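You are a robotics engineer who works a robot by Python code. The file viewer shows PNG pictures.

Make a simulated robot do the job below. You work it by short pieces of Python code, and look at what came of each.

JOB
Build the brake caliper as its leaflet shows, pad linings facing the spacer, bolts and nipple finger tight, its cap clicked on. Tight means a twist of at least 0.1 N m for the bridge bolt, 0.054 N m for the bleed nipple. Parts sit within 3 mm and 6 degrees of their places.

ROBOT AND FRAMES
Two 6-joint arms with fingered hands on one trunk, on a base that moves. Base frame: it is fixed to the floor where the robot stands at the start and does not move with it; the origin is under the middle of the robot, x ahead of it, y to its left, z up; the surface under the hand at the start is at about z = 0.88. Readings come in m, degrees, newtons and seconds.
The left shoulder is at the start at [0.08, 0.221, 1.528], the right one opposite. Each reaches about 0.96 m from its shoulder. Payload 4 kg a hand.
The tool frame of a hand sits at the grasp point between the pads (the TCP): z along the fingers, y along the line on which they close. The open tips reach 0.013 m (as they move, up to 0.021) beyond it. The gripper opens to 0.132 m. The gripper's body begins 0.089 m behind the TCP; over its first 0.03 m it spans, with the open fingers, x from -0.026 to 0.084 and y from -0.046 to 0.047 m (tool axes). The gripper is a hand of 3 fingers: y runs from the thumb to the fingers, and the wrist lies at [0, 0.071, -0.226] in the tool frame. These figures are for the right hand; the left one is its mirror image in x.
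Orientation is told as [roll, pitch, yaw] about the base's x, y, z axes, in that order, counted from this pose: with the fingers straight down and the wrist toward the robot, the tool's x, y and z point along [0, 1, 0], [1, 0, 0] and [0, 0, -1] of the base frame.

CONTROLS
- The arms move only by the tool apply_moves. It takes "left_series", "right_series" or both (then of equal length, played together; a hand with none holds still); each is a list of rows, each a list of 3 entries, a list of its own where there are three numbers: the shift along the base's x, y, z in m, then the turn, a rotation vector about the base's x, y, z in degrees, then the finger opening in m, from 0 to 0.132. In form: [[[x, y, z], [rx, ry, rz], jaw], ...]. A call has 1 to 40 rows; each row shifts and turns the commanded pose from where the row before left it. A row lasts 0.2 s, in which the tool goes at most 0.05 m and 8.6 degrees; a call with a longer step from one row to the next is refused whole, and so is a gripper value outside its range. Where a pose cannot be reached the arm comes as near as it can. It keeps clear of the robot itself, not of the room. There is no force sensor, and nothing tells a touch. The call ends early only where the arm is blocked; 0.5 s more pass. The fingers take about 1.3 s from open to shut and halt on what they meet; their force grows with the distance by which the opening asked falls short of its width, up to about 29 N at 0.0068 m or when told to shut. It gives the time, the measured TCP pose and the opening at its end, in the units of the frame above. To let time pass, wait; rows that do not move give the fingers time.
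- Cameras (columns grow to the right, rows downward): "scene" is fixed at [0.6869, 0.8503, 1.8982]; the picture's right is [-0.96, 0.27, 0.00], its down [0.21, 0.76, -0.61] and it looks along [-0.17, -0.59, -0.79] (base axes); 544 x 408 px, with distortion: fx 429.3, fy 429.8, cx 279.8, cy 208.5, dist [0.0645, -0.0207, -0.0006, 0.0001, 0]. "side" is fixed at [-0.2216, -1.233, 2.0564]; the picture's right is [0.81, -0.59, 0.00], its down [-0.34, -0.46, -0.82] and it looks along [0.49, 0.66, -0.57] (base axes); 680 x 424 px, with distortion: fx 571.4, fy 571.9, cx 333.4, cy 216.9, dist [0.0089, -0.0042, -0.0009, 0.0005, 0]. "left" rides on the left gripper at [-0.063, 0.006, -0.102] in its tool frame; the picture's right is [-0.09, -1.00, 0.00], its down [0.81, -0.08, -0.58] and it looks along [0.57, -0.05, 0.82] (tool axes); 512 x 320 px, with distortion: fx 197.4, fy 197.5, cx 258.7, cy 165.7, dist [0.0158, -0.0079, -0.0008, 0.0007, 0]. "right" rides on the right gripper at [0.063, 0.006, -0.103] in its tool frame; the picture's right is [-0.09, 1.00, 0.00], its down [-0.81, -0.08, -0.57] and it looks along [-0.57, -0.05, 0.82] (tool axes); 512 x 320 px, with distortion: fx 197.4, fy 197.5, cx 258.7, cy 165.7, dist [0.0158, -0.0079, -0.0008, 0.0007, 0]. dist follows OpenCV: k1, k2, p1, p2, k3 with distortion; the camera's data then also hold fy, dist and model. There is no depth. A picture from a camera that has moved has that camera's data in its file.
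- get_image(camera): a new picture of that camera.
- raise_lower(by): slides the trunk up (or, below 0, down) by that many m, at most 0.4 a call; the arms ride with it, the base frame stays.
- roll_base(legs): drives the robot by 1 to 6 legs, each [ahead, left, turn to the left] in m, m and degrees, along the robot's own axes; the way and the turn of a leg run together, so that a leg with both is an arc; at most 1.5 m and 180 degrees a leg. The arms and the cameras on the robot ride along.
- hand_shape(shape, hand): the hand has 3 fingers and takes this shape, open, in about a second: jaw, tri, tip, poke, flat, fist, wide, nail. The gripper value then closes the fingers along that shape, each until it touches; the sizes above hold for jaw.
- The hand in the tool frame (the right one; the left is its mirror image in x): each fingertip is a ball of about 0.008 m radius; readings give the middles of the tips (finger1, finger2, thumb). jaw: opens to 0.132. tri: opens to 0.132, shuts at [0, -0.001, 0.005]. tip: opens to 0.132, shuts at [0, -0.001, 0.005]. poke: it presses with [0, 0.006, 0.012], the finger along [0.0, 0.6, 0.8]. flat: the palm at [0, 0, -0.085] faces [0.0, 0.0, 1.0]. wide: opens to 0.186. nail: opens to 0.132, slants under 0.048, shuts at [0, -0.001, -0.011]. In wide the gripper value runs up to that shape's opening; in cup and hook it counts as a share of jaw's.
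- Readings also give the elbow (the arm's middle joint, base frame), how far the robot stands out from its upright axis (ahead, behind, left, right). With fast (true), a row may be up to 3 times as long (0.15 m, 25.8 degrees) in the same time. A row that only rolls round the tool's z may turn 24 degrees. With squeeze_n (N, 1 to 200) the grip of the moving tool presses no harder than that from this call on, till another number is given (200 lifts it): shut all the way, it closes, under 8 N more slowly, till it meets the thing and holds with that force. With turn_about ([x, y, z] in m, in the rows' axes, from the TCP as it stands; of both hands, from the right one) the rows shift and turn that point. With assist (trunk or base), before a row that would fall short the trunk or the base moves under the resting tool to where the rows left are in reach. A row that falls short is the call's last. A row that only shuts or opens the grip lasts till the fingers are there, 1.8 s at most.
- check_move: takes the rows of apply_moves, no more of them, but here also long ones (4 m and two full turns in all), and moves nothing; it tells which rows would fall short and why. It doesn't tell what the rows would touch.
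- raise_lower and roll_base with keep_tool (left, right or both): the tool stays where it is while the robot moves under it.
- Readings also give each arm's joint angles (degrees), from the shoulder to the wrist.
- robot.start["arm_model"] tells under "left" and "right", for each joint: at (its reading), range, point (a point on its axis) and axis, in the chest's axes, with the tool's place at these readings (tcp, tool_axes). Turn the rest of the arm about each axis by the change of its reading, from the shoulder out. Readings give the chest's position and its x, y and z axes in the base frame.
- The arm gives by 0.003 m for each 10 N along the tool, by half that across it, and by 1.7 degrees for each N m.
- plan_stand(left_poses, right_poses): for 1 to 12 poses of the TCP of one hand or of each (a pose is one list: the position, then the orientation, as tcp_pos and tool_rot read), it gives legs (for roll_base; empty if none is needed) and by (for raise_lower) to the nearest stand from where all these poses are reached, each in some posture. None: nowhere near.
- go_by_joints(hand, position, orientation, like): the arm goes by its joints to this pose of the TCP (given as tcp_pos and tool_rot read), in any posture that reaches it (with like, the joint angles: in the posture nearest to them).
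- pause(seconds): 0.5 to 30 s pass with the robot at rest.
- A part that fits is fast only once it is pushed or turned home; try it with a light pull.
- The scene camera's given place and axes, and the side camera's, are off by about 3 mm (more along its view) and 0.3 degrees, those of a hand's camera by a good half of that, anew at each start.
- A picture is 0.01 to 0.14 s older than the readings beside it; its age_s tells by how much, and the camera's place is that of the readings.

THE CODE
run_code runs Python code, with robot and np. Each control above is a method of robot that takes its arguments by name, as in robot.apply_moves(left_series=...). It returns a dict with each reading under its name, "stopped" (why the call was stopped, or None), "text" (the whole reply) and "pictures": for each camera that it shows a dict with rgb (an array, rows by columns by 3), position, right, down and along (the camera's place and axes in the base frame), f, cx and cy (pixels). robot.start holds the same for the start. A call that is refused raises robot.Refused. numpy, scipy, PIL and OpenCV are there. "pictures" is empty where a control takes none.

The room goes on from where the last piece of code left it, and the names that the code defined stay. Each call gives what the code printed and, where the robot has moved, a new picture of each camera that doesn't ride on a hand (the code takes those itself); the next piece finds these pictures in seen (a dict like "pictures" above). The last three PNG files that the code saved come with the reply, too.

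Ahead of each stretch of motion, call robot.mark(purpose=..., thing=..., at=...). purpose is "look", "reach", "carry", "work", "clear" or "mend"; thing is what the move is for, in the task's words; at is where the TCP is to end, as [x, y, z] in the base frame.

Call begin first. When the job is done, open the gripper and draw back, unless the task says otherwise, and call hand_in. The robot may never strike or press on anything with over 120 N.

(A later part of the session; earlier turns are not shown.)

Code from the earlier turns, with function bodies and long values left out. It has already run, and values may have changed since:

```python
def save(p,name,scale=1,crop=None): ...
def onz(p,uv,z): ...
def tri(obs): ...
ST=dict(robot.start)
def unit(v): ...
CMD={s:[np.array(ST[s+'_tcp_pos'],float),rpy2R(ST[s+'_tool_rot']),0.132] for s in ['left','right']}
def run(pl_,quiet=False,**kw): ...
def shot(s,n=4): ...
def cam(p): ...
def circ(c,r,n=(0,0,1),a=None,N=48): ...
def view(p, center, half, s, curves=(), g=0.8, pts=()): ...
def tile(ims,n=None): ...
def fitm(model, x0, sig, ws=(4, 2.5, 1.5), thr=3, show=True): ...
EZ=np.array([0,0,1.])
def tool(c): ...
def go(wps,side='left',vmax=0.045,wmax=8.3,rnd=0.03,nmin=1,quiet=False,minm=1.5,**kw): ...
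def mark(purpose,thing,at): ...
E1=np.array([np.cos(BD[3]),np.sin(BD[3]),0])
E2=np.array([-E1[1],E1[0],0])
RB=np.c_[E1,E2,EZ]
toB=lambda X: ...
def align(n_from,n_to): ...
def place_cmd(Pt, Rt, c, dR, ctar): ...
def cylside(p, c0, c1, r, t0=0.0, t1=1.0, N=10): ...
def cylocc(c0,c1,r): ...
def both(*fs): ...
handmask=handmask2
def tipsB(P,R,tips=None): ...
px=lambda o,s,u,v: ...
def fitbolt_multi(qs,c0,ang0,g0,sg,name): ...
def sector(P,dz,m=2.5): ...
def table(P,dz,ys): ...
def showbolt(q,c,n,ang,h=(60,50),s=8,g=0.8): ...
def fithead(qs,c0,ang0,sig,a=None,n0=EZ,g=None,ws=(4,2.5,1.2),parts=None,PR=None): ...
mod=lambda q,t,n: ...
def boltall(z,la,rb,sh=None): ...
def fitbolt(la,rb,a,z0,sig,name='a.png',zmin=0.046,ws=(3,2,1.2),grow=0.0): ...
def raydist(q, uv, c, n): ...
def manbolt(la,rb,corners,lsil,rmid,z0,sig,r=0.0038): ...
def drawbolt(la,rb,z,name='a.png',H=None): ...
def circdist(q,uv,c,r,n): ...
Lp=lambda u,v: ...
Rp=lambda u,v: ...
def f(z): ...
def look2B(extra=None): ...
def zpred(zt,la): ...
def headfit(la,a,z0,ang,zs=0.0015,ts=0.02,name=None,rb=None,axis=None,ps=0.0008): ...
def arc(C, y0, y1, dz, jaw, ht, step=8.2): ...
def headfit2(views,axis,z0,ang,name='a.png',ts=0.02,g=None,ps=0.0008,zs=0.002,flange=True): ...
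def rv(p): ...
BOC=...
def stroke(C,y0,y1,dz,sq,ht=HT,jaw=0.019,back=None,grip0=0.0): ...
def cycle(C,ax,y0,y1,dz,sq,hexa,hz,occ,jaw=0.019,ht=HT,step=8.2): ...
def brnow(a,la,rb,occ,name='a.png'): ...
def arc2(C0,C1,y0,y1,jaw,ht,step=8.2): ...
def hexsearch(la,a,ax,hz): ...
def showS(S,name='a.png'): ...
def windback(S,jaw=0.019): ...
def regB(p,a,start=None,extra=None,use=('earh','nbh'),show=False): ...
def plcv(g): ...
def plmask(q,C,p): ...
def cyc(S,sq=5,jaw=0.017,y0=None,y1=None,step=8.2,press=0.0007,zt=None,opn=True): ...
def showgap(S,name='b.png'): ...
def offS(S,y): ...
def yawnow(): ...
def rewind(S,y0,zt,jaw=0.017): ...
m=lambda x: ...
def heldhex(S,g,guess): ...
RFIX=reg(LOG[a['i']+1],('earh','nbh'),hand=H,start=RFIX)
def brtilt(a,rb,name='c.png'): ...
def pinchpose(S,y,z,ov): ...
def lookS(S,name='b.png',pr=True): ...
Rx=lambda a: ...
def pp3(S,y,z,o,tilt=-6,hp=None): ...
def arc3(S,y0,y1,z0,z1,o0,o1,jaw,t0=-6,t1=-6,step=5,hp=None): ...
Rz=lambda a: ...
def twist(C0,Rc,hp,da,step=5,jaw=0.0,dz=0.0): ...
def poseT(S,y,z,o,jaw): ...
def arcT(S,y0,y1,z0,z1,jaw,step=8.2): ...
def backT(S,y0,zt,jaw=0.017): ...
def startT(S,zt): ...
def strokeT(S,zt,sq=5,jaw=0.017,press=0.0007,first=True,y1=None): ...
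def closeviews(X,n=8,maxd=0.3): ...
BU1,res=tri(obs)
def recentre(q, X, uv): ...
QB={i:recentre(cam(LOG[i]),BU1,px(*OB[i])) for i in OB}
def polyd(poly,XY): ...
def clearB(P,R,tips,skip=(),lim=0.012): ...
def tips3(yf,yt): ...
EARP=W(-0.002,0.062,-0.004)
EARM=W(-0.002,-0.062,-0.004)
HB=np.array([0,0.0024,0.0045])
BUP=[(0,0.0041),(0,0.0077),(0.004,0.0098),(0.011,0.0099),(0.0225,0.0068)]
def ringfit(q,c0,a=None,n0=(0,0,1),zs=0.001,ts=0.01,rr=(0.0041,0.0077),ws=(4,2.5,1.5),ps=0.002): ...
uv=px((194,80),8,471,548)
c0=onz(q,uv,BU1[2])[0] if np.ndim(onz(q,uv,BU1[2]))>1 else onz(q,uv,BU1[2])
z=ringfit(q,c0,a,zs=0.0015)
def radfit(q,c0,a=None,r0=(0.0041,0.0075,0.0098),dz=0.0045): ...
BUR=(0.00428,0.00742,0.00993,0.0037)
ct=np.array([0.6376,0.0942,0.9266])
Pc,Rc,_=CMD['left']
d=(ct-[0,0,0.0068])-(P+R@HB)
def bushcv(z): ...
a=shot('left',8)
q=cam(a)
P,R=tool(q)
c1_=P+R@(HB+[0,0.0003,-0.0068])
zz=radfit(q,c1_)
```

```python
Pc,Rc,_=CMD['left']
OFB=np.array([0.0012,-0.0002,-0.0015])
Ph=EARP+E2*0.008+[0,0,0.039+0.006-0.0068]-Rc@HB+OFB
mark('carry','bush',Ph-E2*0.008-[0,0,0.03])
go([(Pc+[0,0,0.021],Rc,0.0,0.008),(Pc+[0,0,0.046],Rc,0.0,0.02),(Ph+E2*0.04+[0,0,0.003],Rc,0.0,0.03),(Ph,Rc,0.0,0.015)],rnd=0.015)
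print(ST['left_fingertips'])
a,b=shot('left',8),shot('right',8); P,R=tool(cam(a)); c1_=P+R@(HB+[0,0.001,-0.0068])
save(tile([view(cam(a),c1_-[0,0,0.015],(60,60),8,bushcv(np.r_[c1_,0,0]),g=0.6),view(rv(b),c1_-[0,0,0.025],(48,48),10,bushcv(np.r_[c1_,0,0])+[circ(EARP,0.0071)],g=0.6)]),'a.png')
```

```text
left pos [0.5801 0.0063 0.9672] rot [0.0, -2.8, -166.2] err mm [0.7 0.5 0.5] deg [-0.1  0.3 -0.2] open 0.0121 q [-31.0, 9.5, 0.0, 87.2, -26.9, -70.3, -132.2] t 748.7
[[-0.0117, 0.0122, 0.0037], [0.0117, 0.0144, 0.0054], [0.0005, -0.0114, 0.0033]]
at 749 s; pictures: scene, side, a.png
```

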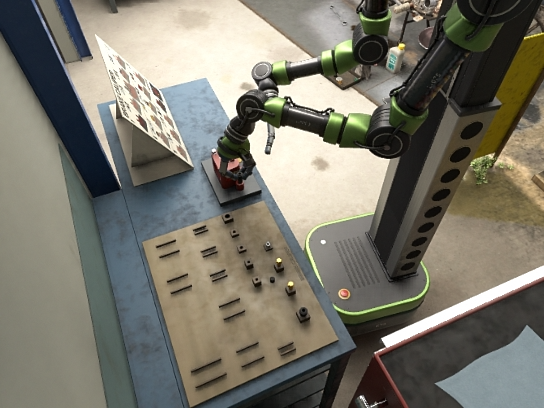

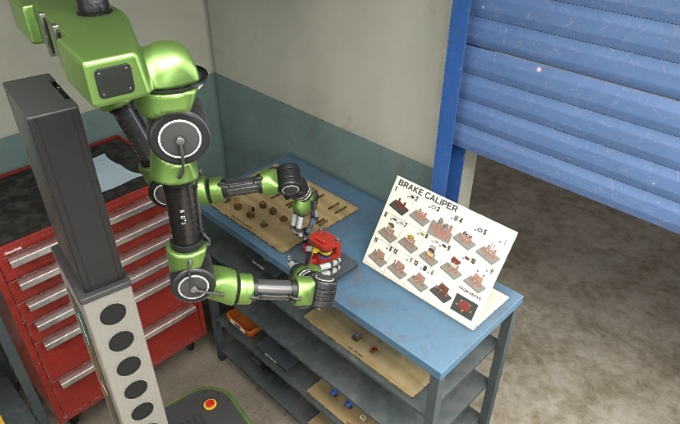

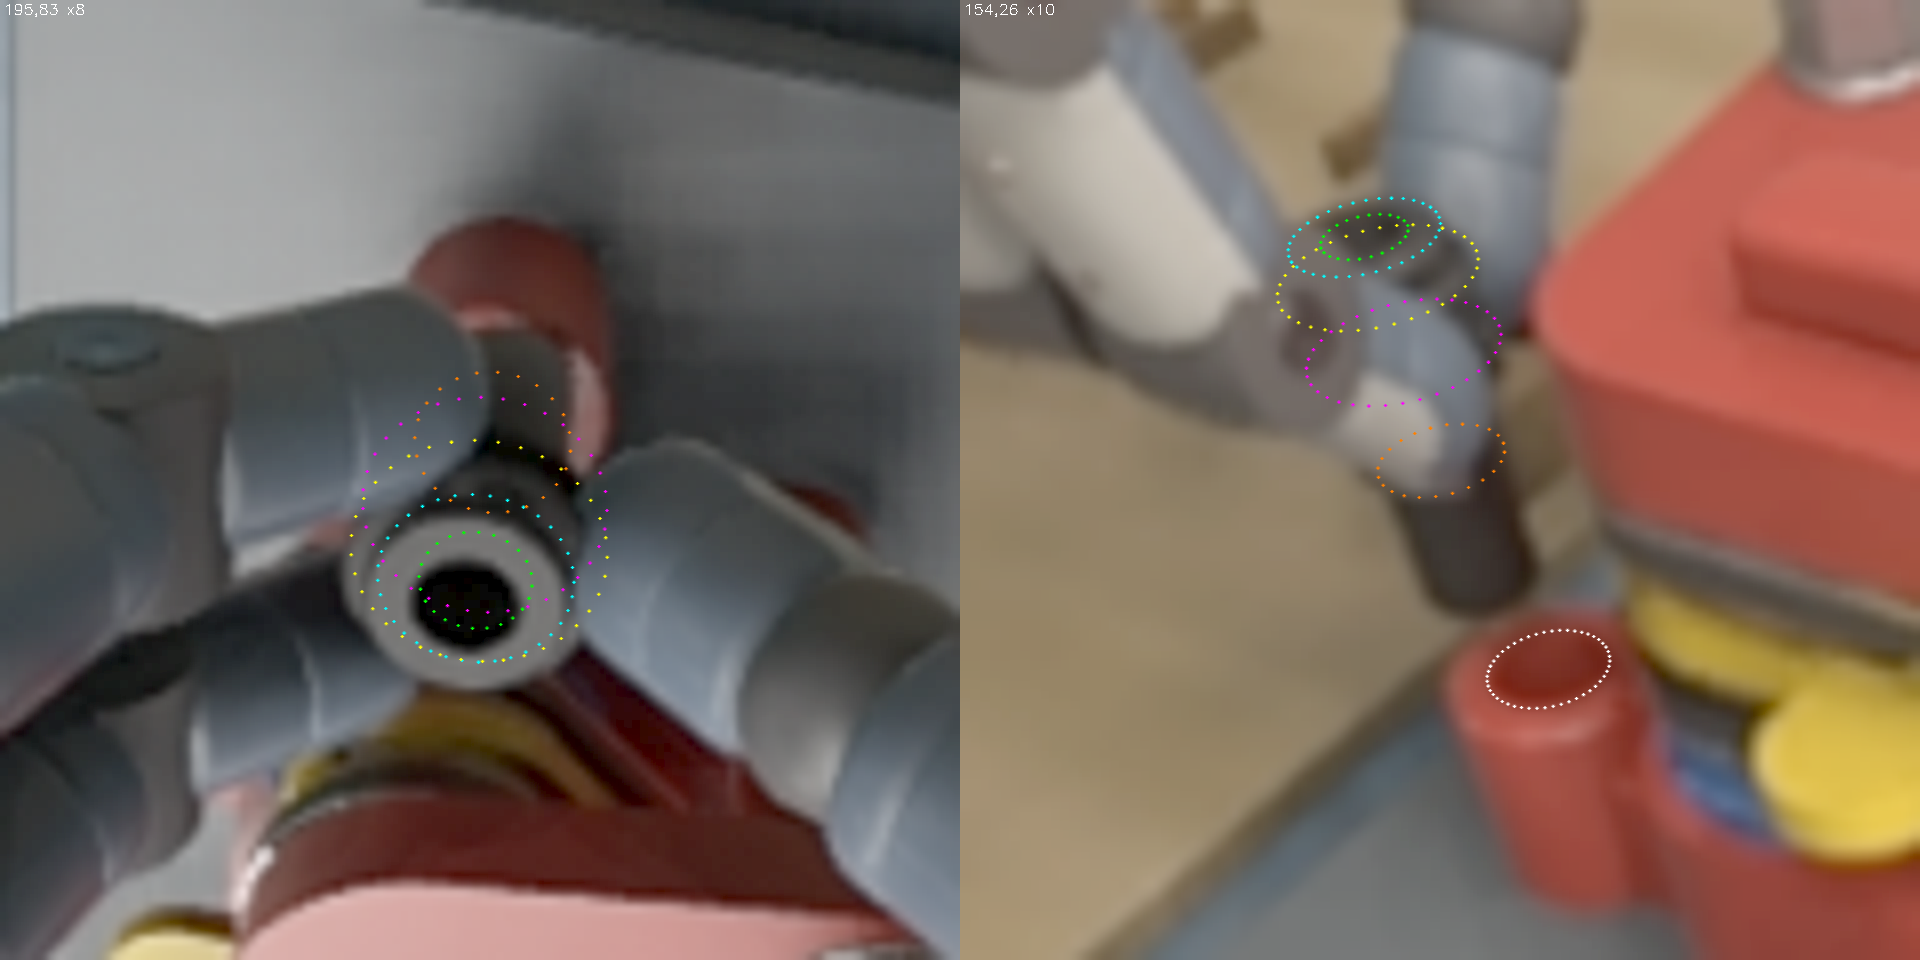

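```python
def bocc(c,n=EZ,L=0.039): return both(cylocc(c,c-n*0.012,0.010),cylocc(c-n*0.012,c-n*L,0.007))
ex=both(BOC,bocc(c1_))
la=regB(a,a,extra=ex,show=True); rb=regB(b,a,start=RFIX,extra=ex,show=True); print(la['corr'],rb['corr'])
def full(q,s=2,g=0.7,curves=()):
    return view(q,(256,160),(256,160),s,[q['feat']]+list(curves),g=g)
save(tile([full(la,3),full(rb,3)],1),'a.png')
```

```text
n 87 median px 0.12 sd [0.0011 0.0009 0.001  0.0046 0.0048 0.004  0.0008 0.0008 0.3908]
n 139 median px 0.10 sd [0.0008 0.0005 0.0006 0.0029 0.0035 0.0027 0.0003 0.0004 0.4535]
[-0.0002 -0.0018 -0.0001 -0.0013 -0.001  -0.0005  0.     -0.     -0.0125] [-0.0003 -0.      0.0001  0.0004 -0.0006 -0.0006  0.0001  0.     -0.0626]
at 749 s; pictures: a.png
```

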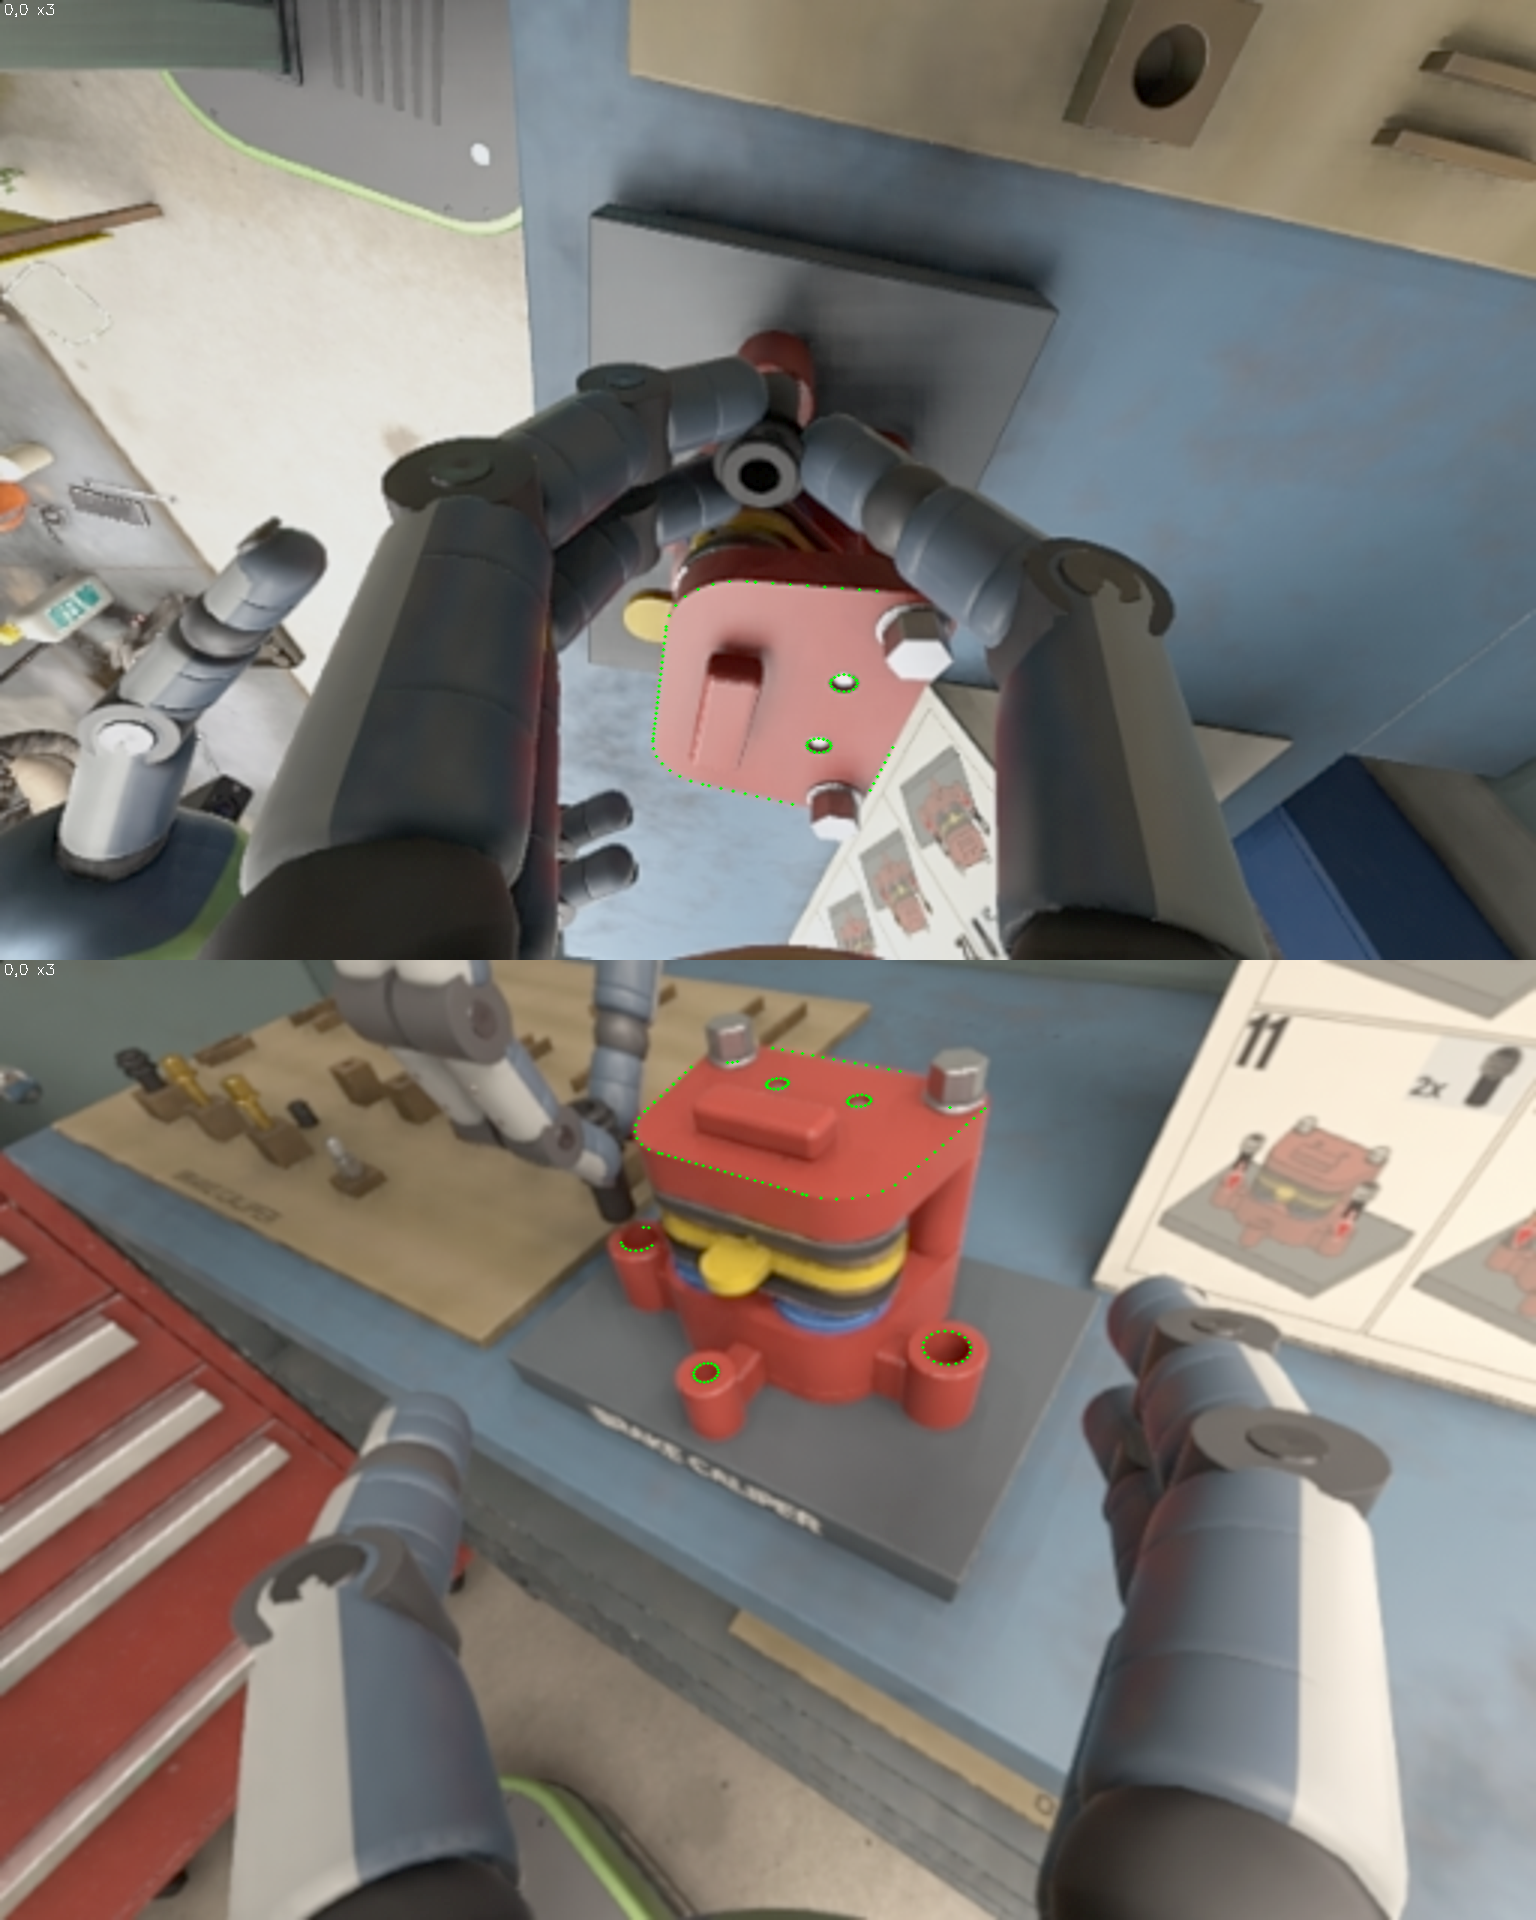

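```python
def bushmodel(q,z,rs,L,left):
    n=unit([z[3],z[4],1]); c=z[:3]; v=unit(np.array(q['position'])-c); v=unit(v-n*(v@n))
    o=[]
    C=circ(c,BUR[0],n,N=24); o.append((C,True,np.ones(24,bool)))
    C=circ(c,BUR[1],n,N=36); o.append((C,True,(((C-c)@v)/BUR[1]>-0.1)))
    for C in cylside(q,c-n*0.02,c-n*(L-0.001),rs,N=12): o.append((C,False,np.ones(12,bool)))
    cb=c-n*L; C=circ(cb,rs-0.0003,n,N=28); o.append((C,True,((C-cb)@v)/rs>0.35))
    return o
def fitbush(la,rb,a,z0,rs=0.0067,L=0.037,fix=False,extra=None,zmin=None,name='a.png',ws=(3,2,1.3),sig=None):
    PR=tool(la); qs=[la,rb]; K=[]
    for q in qs:
        ks=[]
        for j,(C,cl,k) in enumerate(bushmodel(q,z0,rs,L,q is la)):
            k=k&handmask(q,C,a,grow=0.0,PR=PR) if j>1 or q is not la else k
            if j>1: k=k&cylocc(z0[:3]-[0,0,0.003],z0[:3]-[0,0,0.011],0.0092)(q,C)
            if extra is not None: k=k&extra(q,C)
            if zmin is not None: k=k&(C[:,2]>zmin)
            if j==1 and q is not la: k=k&False
            ks.append(k)
        K.append(ks)
    m=lambda x:[(q,C,'any',cl,k) for q,ks in zip(qs,K) for (C,cl,_),k in zip(bushmodel(q,x[:5],x[5],x[6],q is la),ks)]
    x,E=fitm(m,np.r_[z0,rs,L],sig or ([.002]*3+[.06,.06]+([1e-5,1e-5] if fix else [.0005,.002])),ws=ws,thr=2)
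    n=unit([x[3],x[4],1]); tip=x[:3]-n*x[6]
    print('top',np.round(toB(x[:3])*1e3,1),'tilt',np.round(np.degrees(RB.T@n)[:2],1),'end',np.round(toB(tip)*1e3,1),'rs,L',np.round(x[5:]*1e3,2),'in tool',np.round(PR[1].T@(x[:3]-PR[0])*1e3,1),np.round(np.degrees(PR[1].T@n)[:2],1),'cmd-vis',np.round((CMD['left'][0]-PR[0])*1e3,1))
    M=m(x); ears=np.vstack([circ(E_,r,N=40) for E_ in (EARP,EARM) for r in (0.0071,0.012)])
    save(tile([view(q,x[:3]-n*0.02,h,s_,[np.vstack([k[1][k[4]] for k in M if k[0] is q]),ears],g=0.6) for q,h,s_ in((la,(40,40),12),(rb,(36,40),12))]),name)
    return x
ct,res=tri([(la,px((195,83),8,467,603)),(rb,px((154,26),10,1368-960,238))]); print(toB(ct)*1e3,res)
xb=fitbush(la,rb,a,np.r_[ct,0,0])
```

```text
[-2.3485 68.2329 41.7505] [array([0.3, 0.3]), array([-0.2,  0.2])]
n 99 median px 0.13 sd [0.0001 0.0002 0.0003 0.0075 0.0101 0.0002 0.0005]
top [-2.7 69.  43.1] tilt [-1.4  0.2] end [-1.8 68.9  4.8] rs,L [ 6.69 38.27] in tool [ 0.9  4.  -4.6] [-0.2  4.1] cmd-vis [ 0.8 -0.2 -1.3]
at 749 s; pictures: a.png
```

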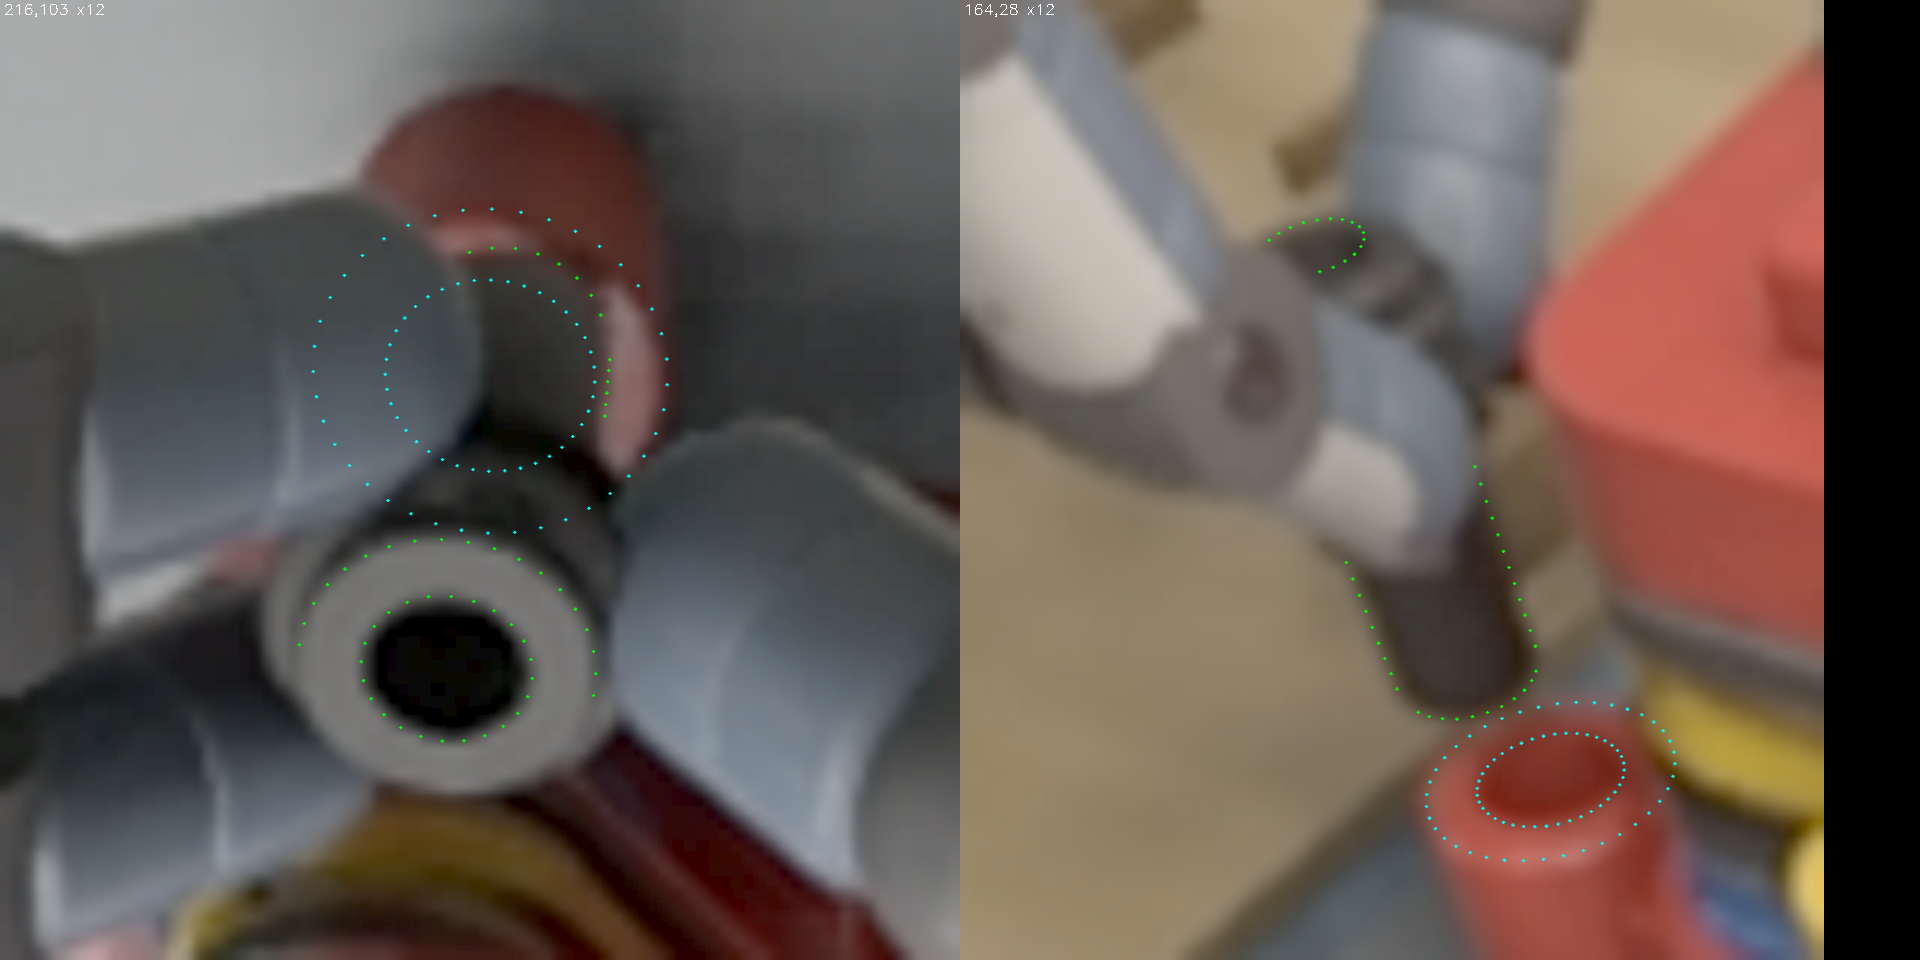

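```python
BL=0.0382; BRS_=0.0067
def aim(x,la,L,tgt):
    n=unit([x[3],x[4],1]); Pt,Rt=tool(la); return place_cmd(Pt,Rt,x[:3]-n*L,align(n,EZ),tgt)
Pn,Rn=aim(xb,la,BL,EARP+[0,0,0.0025])
go([(Pn+[0,0,0.002],Rn,0.0,0.004),(Pn,Rn,0.0,0.003)],rnd=0.002,nmin=3)
def lookpart(c,occ):
    a,b=shot('left',8),shot('right',8); ex=both(BOC,occ)
    return a,regB(a,a,extra=ex),regB(b,a,start=RFIX,extra=ex)
c_p=EARP+[0,0,0.0025+BL]
a,la,rb=lookpart(c_p,bocc(c_p))
def predict(x,la0,la):
    P0_,R0_=tool(la0); P,R=tool(la); n=R@R0_.T@unit([x[3],x[4],1]); return np.r_[P+R@R0_.T@(x[:3]-P0_),n[:2]/n[2]]
```

```text
left pos [ 0.5812 -0.0029  0.9625] rot [-0.1, -3.9, -166.3] err mm [ 0.2 -1.9  2.3] deg [-0.2 -0.  -0.3] open 0.0116 q [-31.4, 10.9, 0.0, 84.6, -26.4, -70.1, -131.5] t 750.0
at 750 s; pictures: scene, side
```

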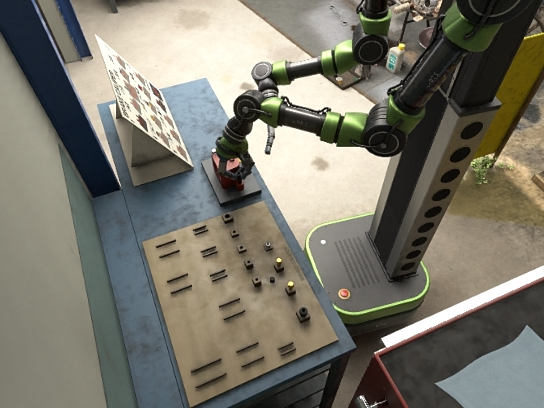

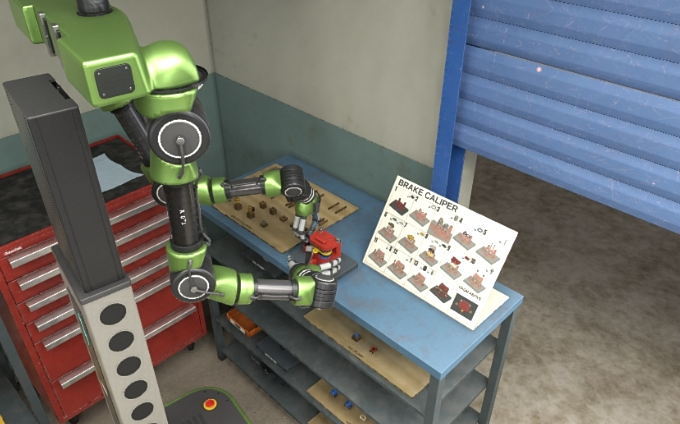

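```python
P,R=tool(la); HBT=np.array([0.0009,0.004,-0.0046])
xb=fitbush(la,rb,a,np.r_[P+R@HBT,0,0],rs=BRS_,L=BL,fix=True); print(la['corr'],rb['corr']); print(clearB(P,R,ST['left_fingertips']),clearB(P-[0,0,0.026],R,ST['left_fingertips']))
```

```text
n 84 median px 0.13 sd [0.0001 0.0002 0.0003 0.0091 0.0083 0.     0.    ]
top [-2.3 61.3 36.8] tilt [-0.4  0.3] end [-2.1 61.1 -1.4] rs,L [ 6.7 38.2] in tool [ 0.9  3.9 -4.3] [-0.3  4.3] cmd-vis [ 1.1  0.5 -1.6]
[-0.0015 -0.0003  0.0005 -0.0008 -0.0006 -0.0005  0.      0.0002 -0.1337] [-0.0003 -0.0001  0.0002  0.0005 -0.0005 -0.0009  0.0001 -0.     -0.0299]
{'bridge': 3.7, 'stack': 2.1, 'post+': 7.0} {'bridge': 5.2, 'stack': 2.1, 'body': 2.6, 'post+': 4.8, 'ear+': -2.4}
at 750 s; pictures: a.png
```

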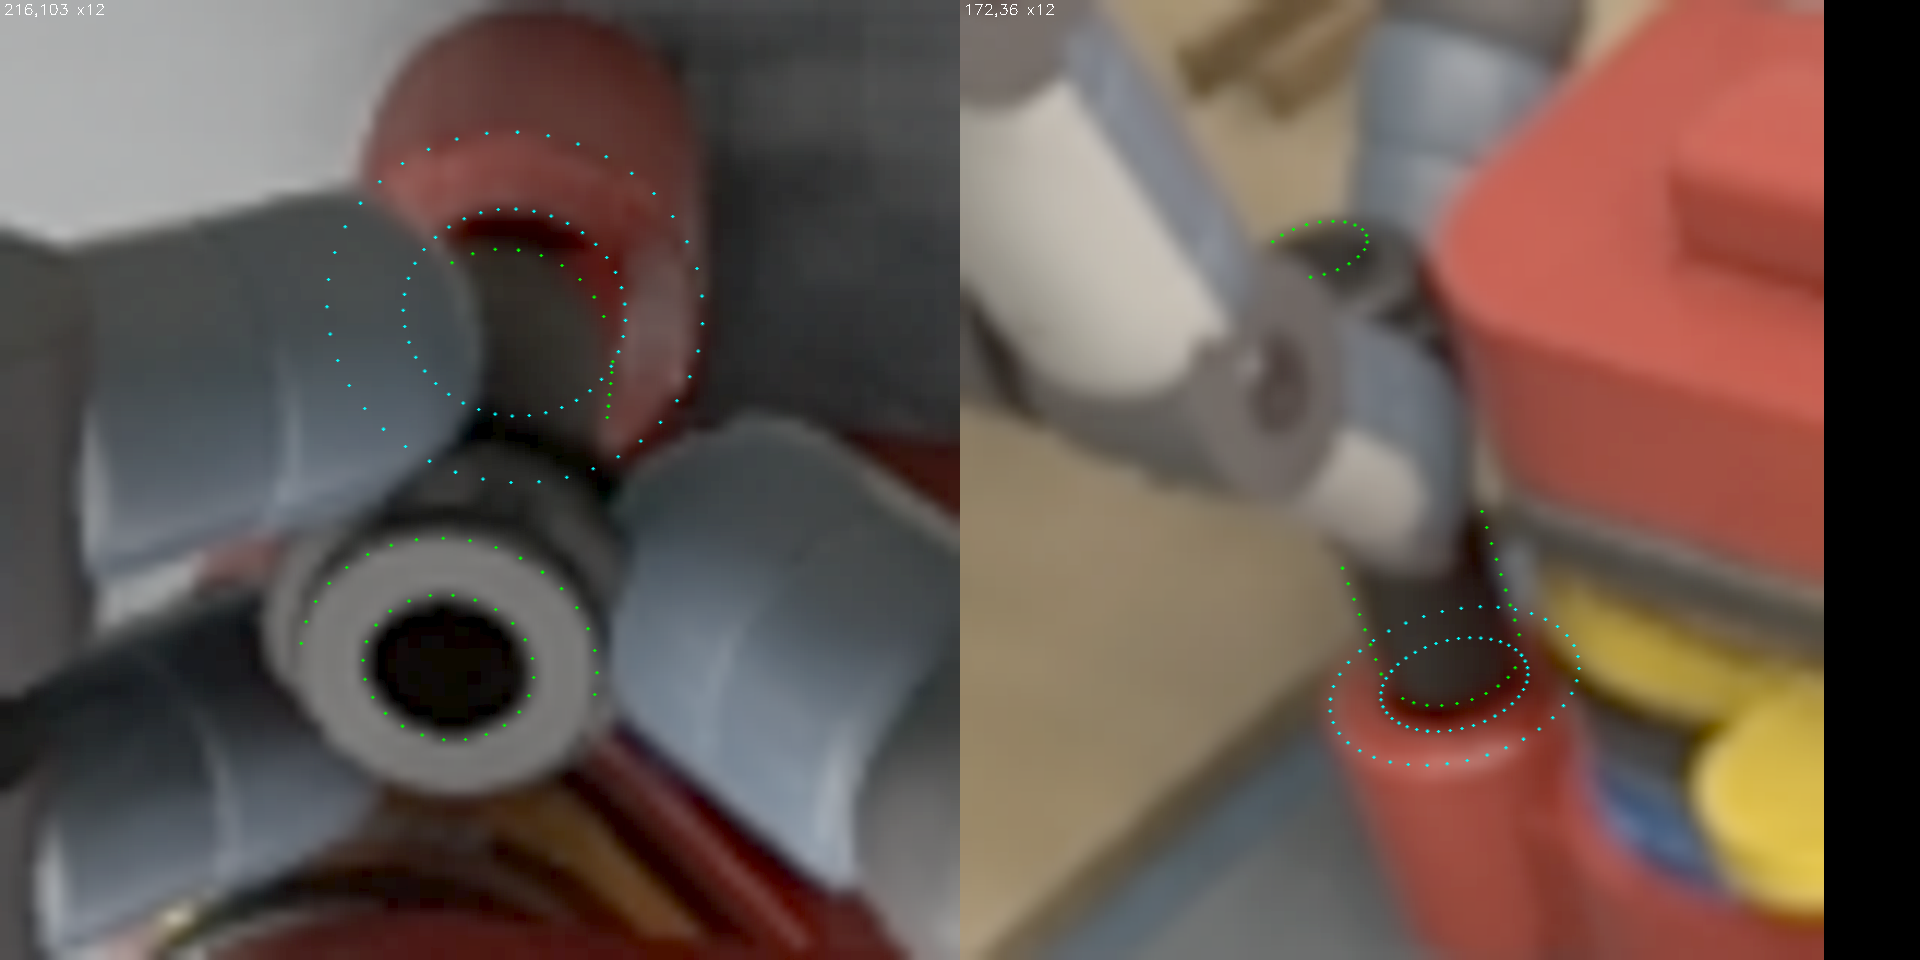

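```python
Pn,Rn=aim(xb,la,BL,EARP+[0,0,0.0015])
go([(Pn,Rn,0.0,0.002),(Pn-[0,0,0.004],Rn,0.0,0.002),(Pn-[0,0,0.0105],Rn,0.0,0.003)],rnd=0.001)
la0=la; c_p=EARP+[0,0,BL-0.009]
a,la,rb=lookpart(c_p,bocc(c_p))
xb=fitbush(la,rb,a,predict(xb,la0,la),rs=BRS_,L=BL,fix=True,zmin=EARP[2]+0.001); print(ST['left_fingertips'])
```

```text
left pos [ 0.5816 -0.0022  0.9514] rot [-0.3, -4.2, -166.2] err mm [ 0.4 -1.9  2.8] deg [-0.3 -0.1 -0.2] open 0.0116 q [-31.2, 11.3, 0.0, 82.4, -26.4, -69.0, -131.0] t 751.5
n 63 median px 0.15 sd [0.0001 0.0002 0.0003 0.015  0.0267 0.     0.    ]
top [-1.4 61.1 25.3] tilt [ 1.1 -1.1] end [ -2.2  61.8 -12.9] rs,L [ 6.7 38.2] in tool [ 1.7  3.9 -3. ] [0.9 3.3] cmd-vis [ 0.5  0.5 -3. ]
[[-0.0117, 0.0122, 0.0037], [0.0117, 0.0144, 0.0054], [0.0005, -0.0114, 0.0033]]
at 752 s; pictures: scene, side, a.png
```

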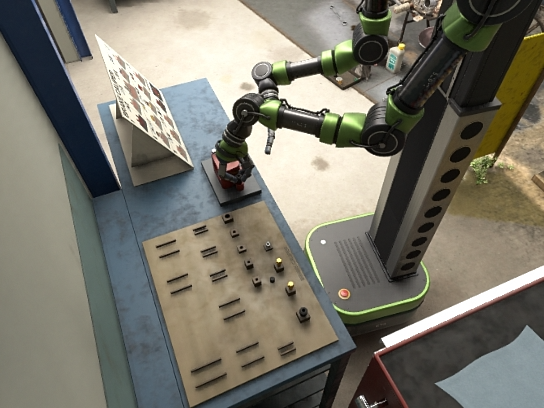

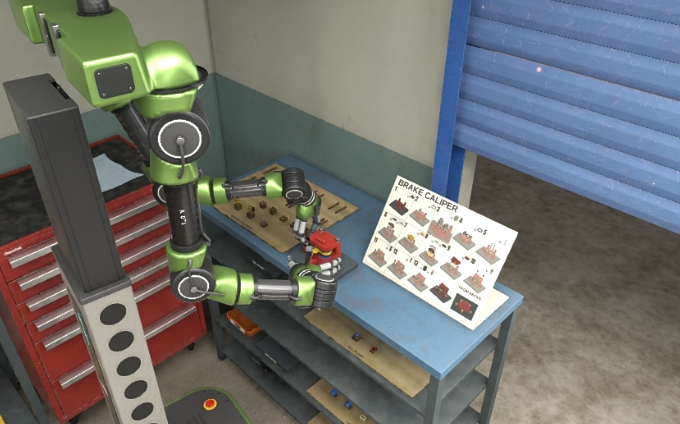

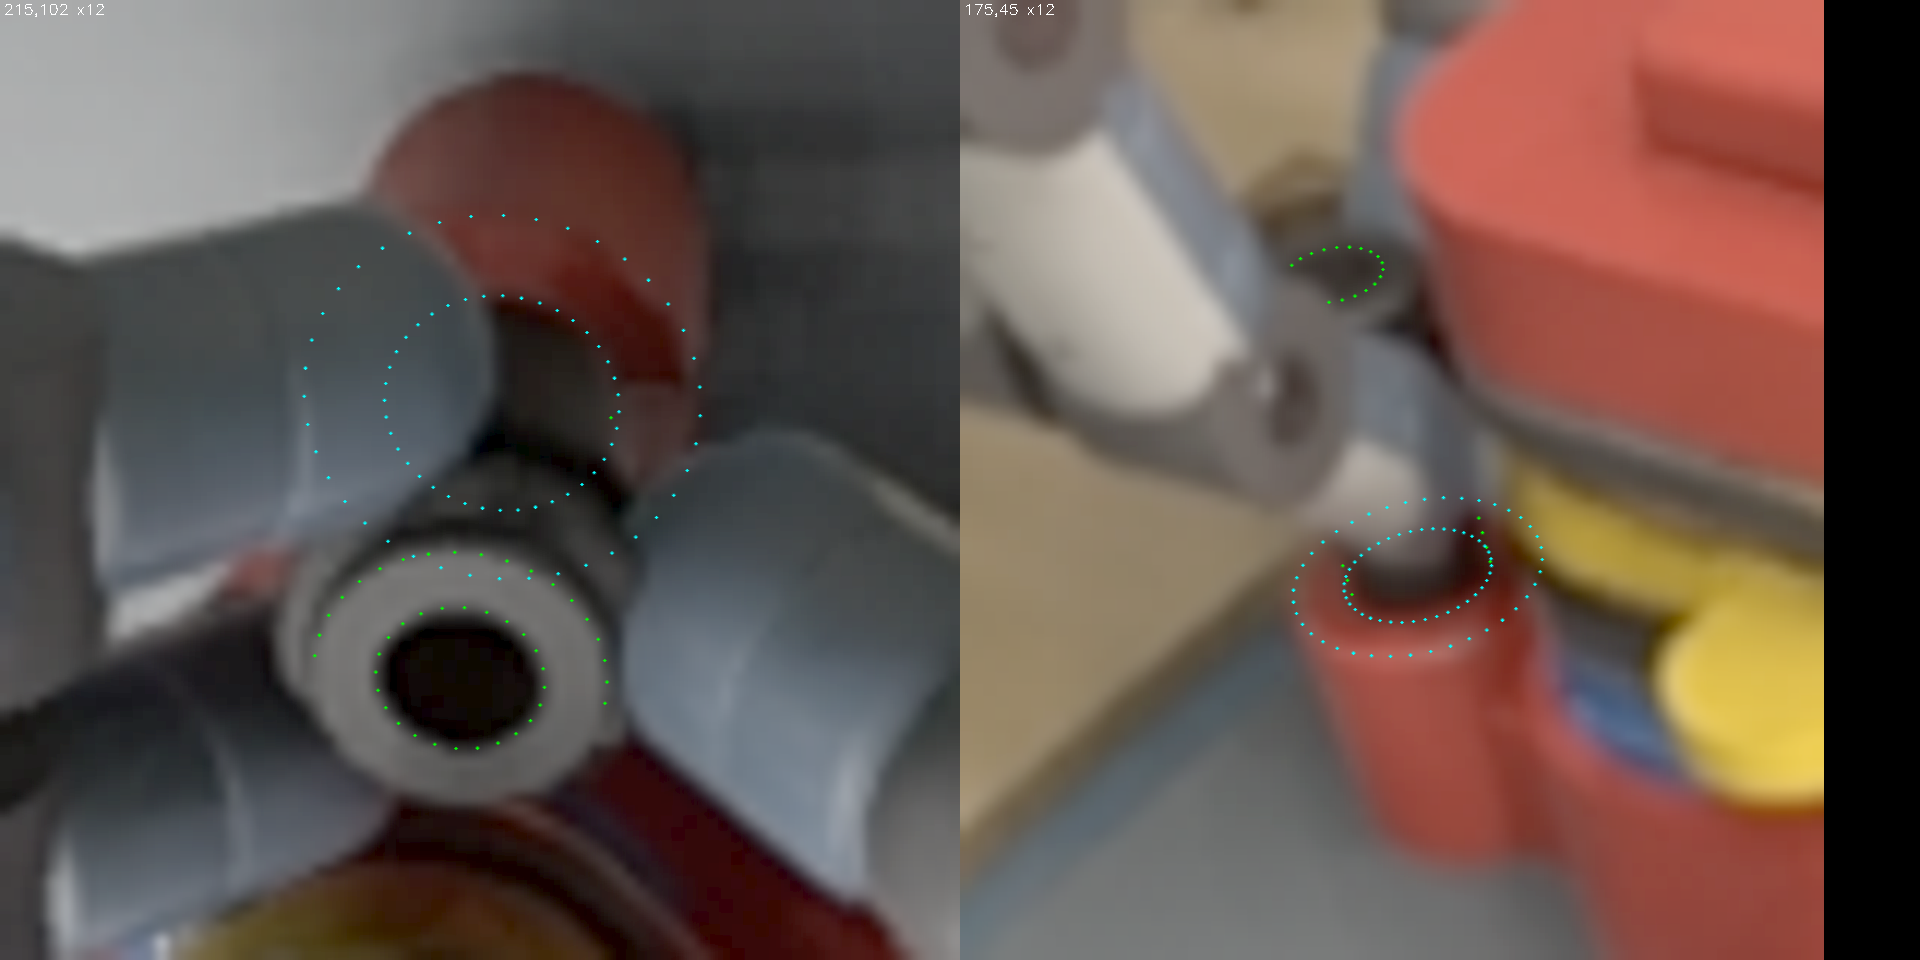

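```python
Pc,Rc,_=CMD['left']
go([(Pc-[0,0,0.015]+E2*0.0003-E1*0.0003,Rc,0.0,0.004)])
la0=la; c_p=EARP+[0,0,0.015]
a,la,rb=lookpart(c_p,bocc(c_p))
xb=fitbush(la,rb,a,predict(np.r_[xb[:3],0,0],la0,la),rs=BRS_,L=BL,fix=True,zmin=EARP[2]+0.001,sig=[.002]*3+[.005,.005,1e-5,1e-5]); print(ST['left_fingertips'],tipsB(*tool(la)))
```

```text
left pos [ 0.5818 -0.0002  0.9378] rot [-0.2, -4.5, -166.3] err mm [ 0.9 -0.2  4.2] deg [-0.5  0.2 -0.3] open 0.0118 q [-31.1, 11.5, 0.0, 79.9, -26.6, -66.8, -130.1] t 752.8
n 50 median px 0.12 sd [0.0001 0.0002 0.0003 0.0099 0.0099 0.     0.    ]
top [-1.9 61.4 12.8] tilt [0.  0.1] end [ -1.9  61.3 -25.4] rs,L [ 6.7 38.2] in tool [ 1.5  3.8 -3.5] [-0.3  4.4] cmd-vis [ 0.7  0.9 -5.1]
[[-0.0123, 0.0108, 0.0042], [0.0114, 0.0135, 0.0034], [0.0005, -0.0114, 0.0033]] [[-10.7  74.4   5.7]
 [-11.2  50.6   6.7]
 [ 12.6  63.7   4.9]]
at 753 s; pictures: scene, side, a.png
```

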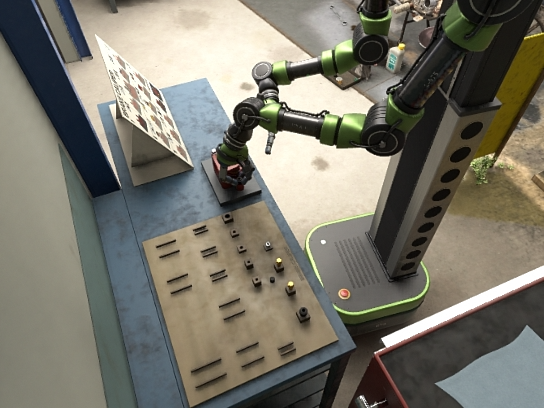

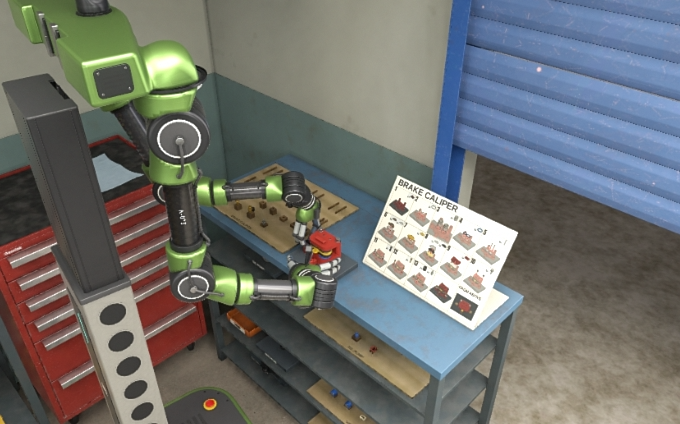

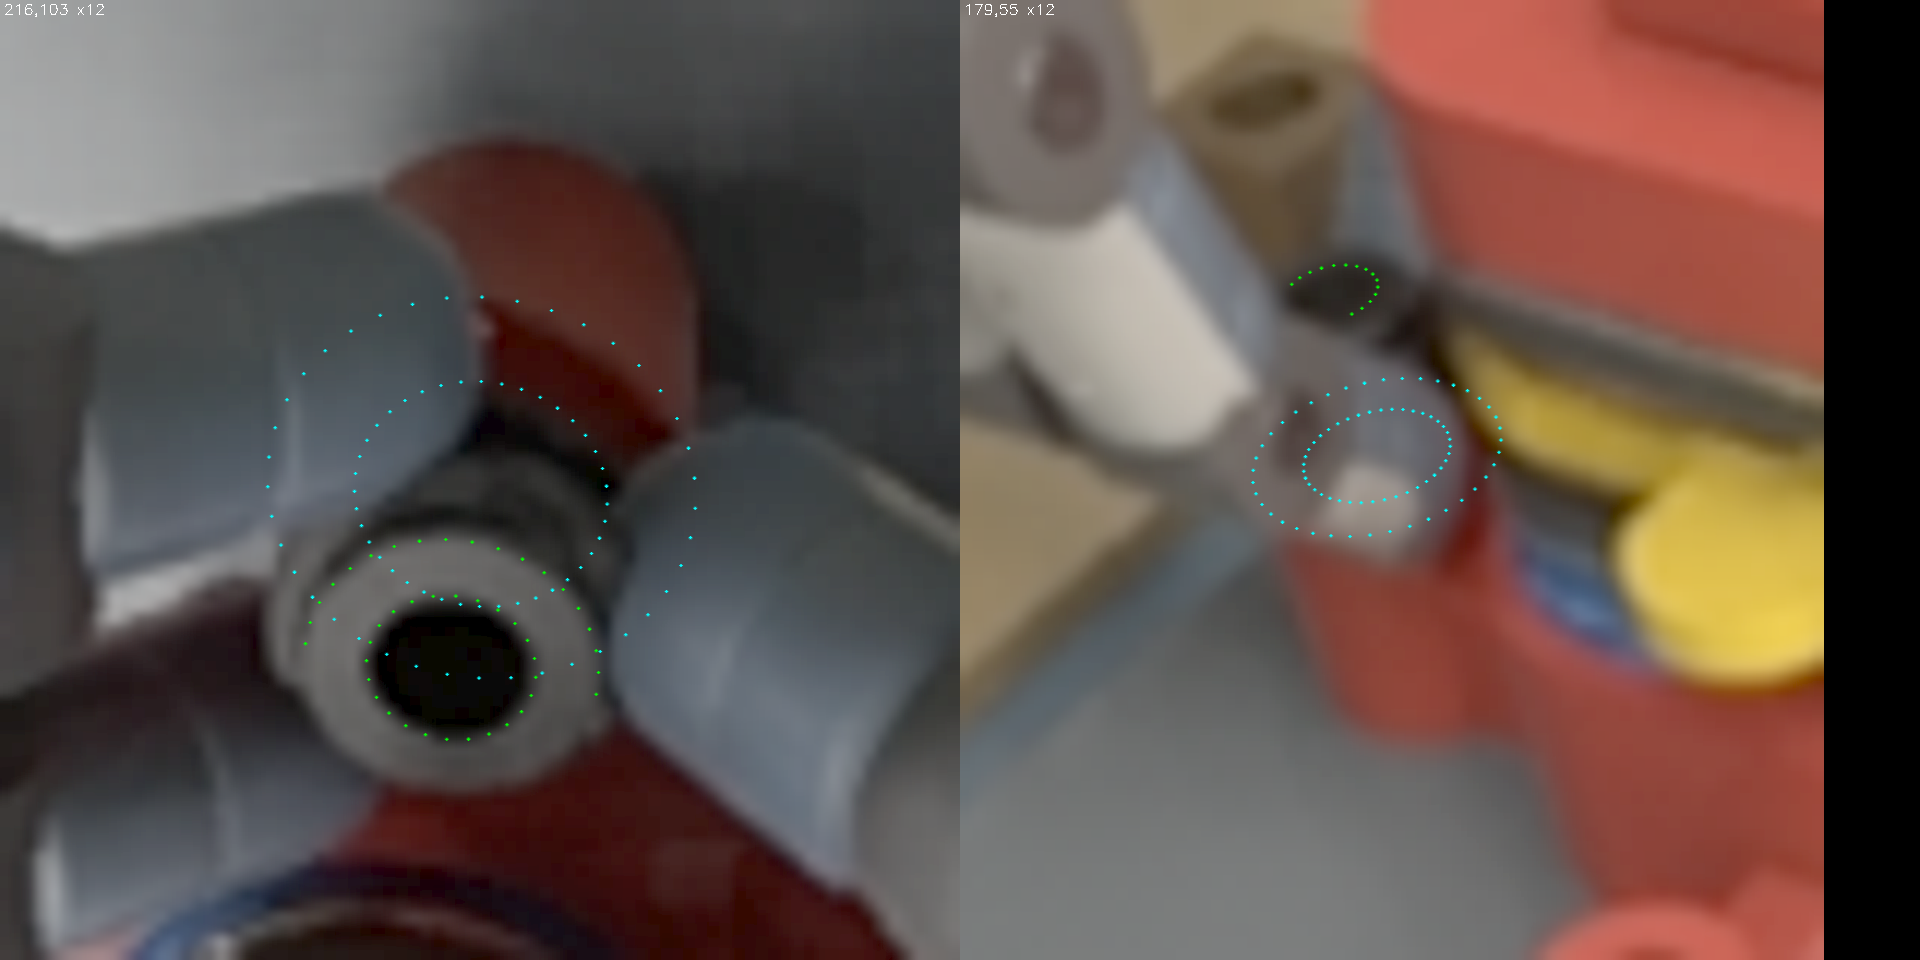

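```python
Pc,Rc,_=CMD['left']
mark('work','bush',Pc+[0,0,0.004])
run({'left':[[Pc+[0,0,0.003],Rc,0.0],[Pc+[0,0,0.003],Rc,0.021],[Pc+[0,0,0.0095],Rc,0.021]]},quiet=True)
def topfit(la,a,E_,z0,name='a.png',rb=None,rr=None,extra_cv=None):
    rr=rr or BUR[:2]; c0=np.r_[E_[:2],z0]; v=unit((np.array(la['position'])-c0)[:2])
    cv=lambda z:[circ(z,rr[0],N=24),circ(z,rr[1],N=36)]
    mk=[np.ones(24,bool),((cv(c0)[1]-c0)[:,:2]@v)/rr[1]>-0.1]; mk=[k&handmask(la,C,a,grow=-0.0005,PR=tool(la)) for k,C in zip(mk,cv(c0))]
    z,E=fitm(lambda z:[(la,C,'any',True,k) for C,k in zip(cv(z),mk)],c0,[.00015,.00015,.003],ws=(3,2,1.2),thr=2,show=False)
    P,R=tool(la); print('top',np.round(toB(z)*1e3,1),'tips',tipsB(P,R).tolist(),'cmd-vis',np.round((CMD['left'][0]-P)*1e3,1),'t',ST['time'])
    cvs=(extra_cv or (lambda z:bushcv(np.r_[z,0,0])[:4]))(z)+[circ(E_,0.012,N=40)]
    save(tile([view(q,z-[0,0,0.01],h,s_,cvs,g=0.55) for q,h,s_ in((la,(40,40),12),(rb,(30,30),16))]),name); return z
a,la,rb=lookpart(c_p,bocc(c_p)); zt_=topfit(la,a,EARP,0.9296+0.0128,rb=rb)
```

```text
top [-2.  61.9  9.6] tips [[-18.4, 73.0, 12.4], [-15.7, 49.2, 12.3], [19.8, 64.9, 10.9]] cmd-vis [ 1.   0.8 -2.6] t 754.6
at 755 s; pictures: scene, side, a.png
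```

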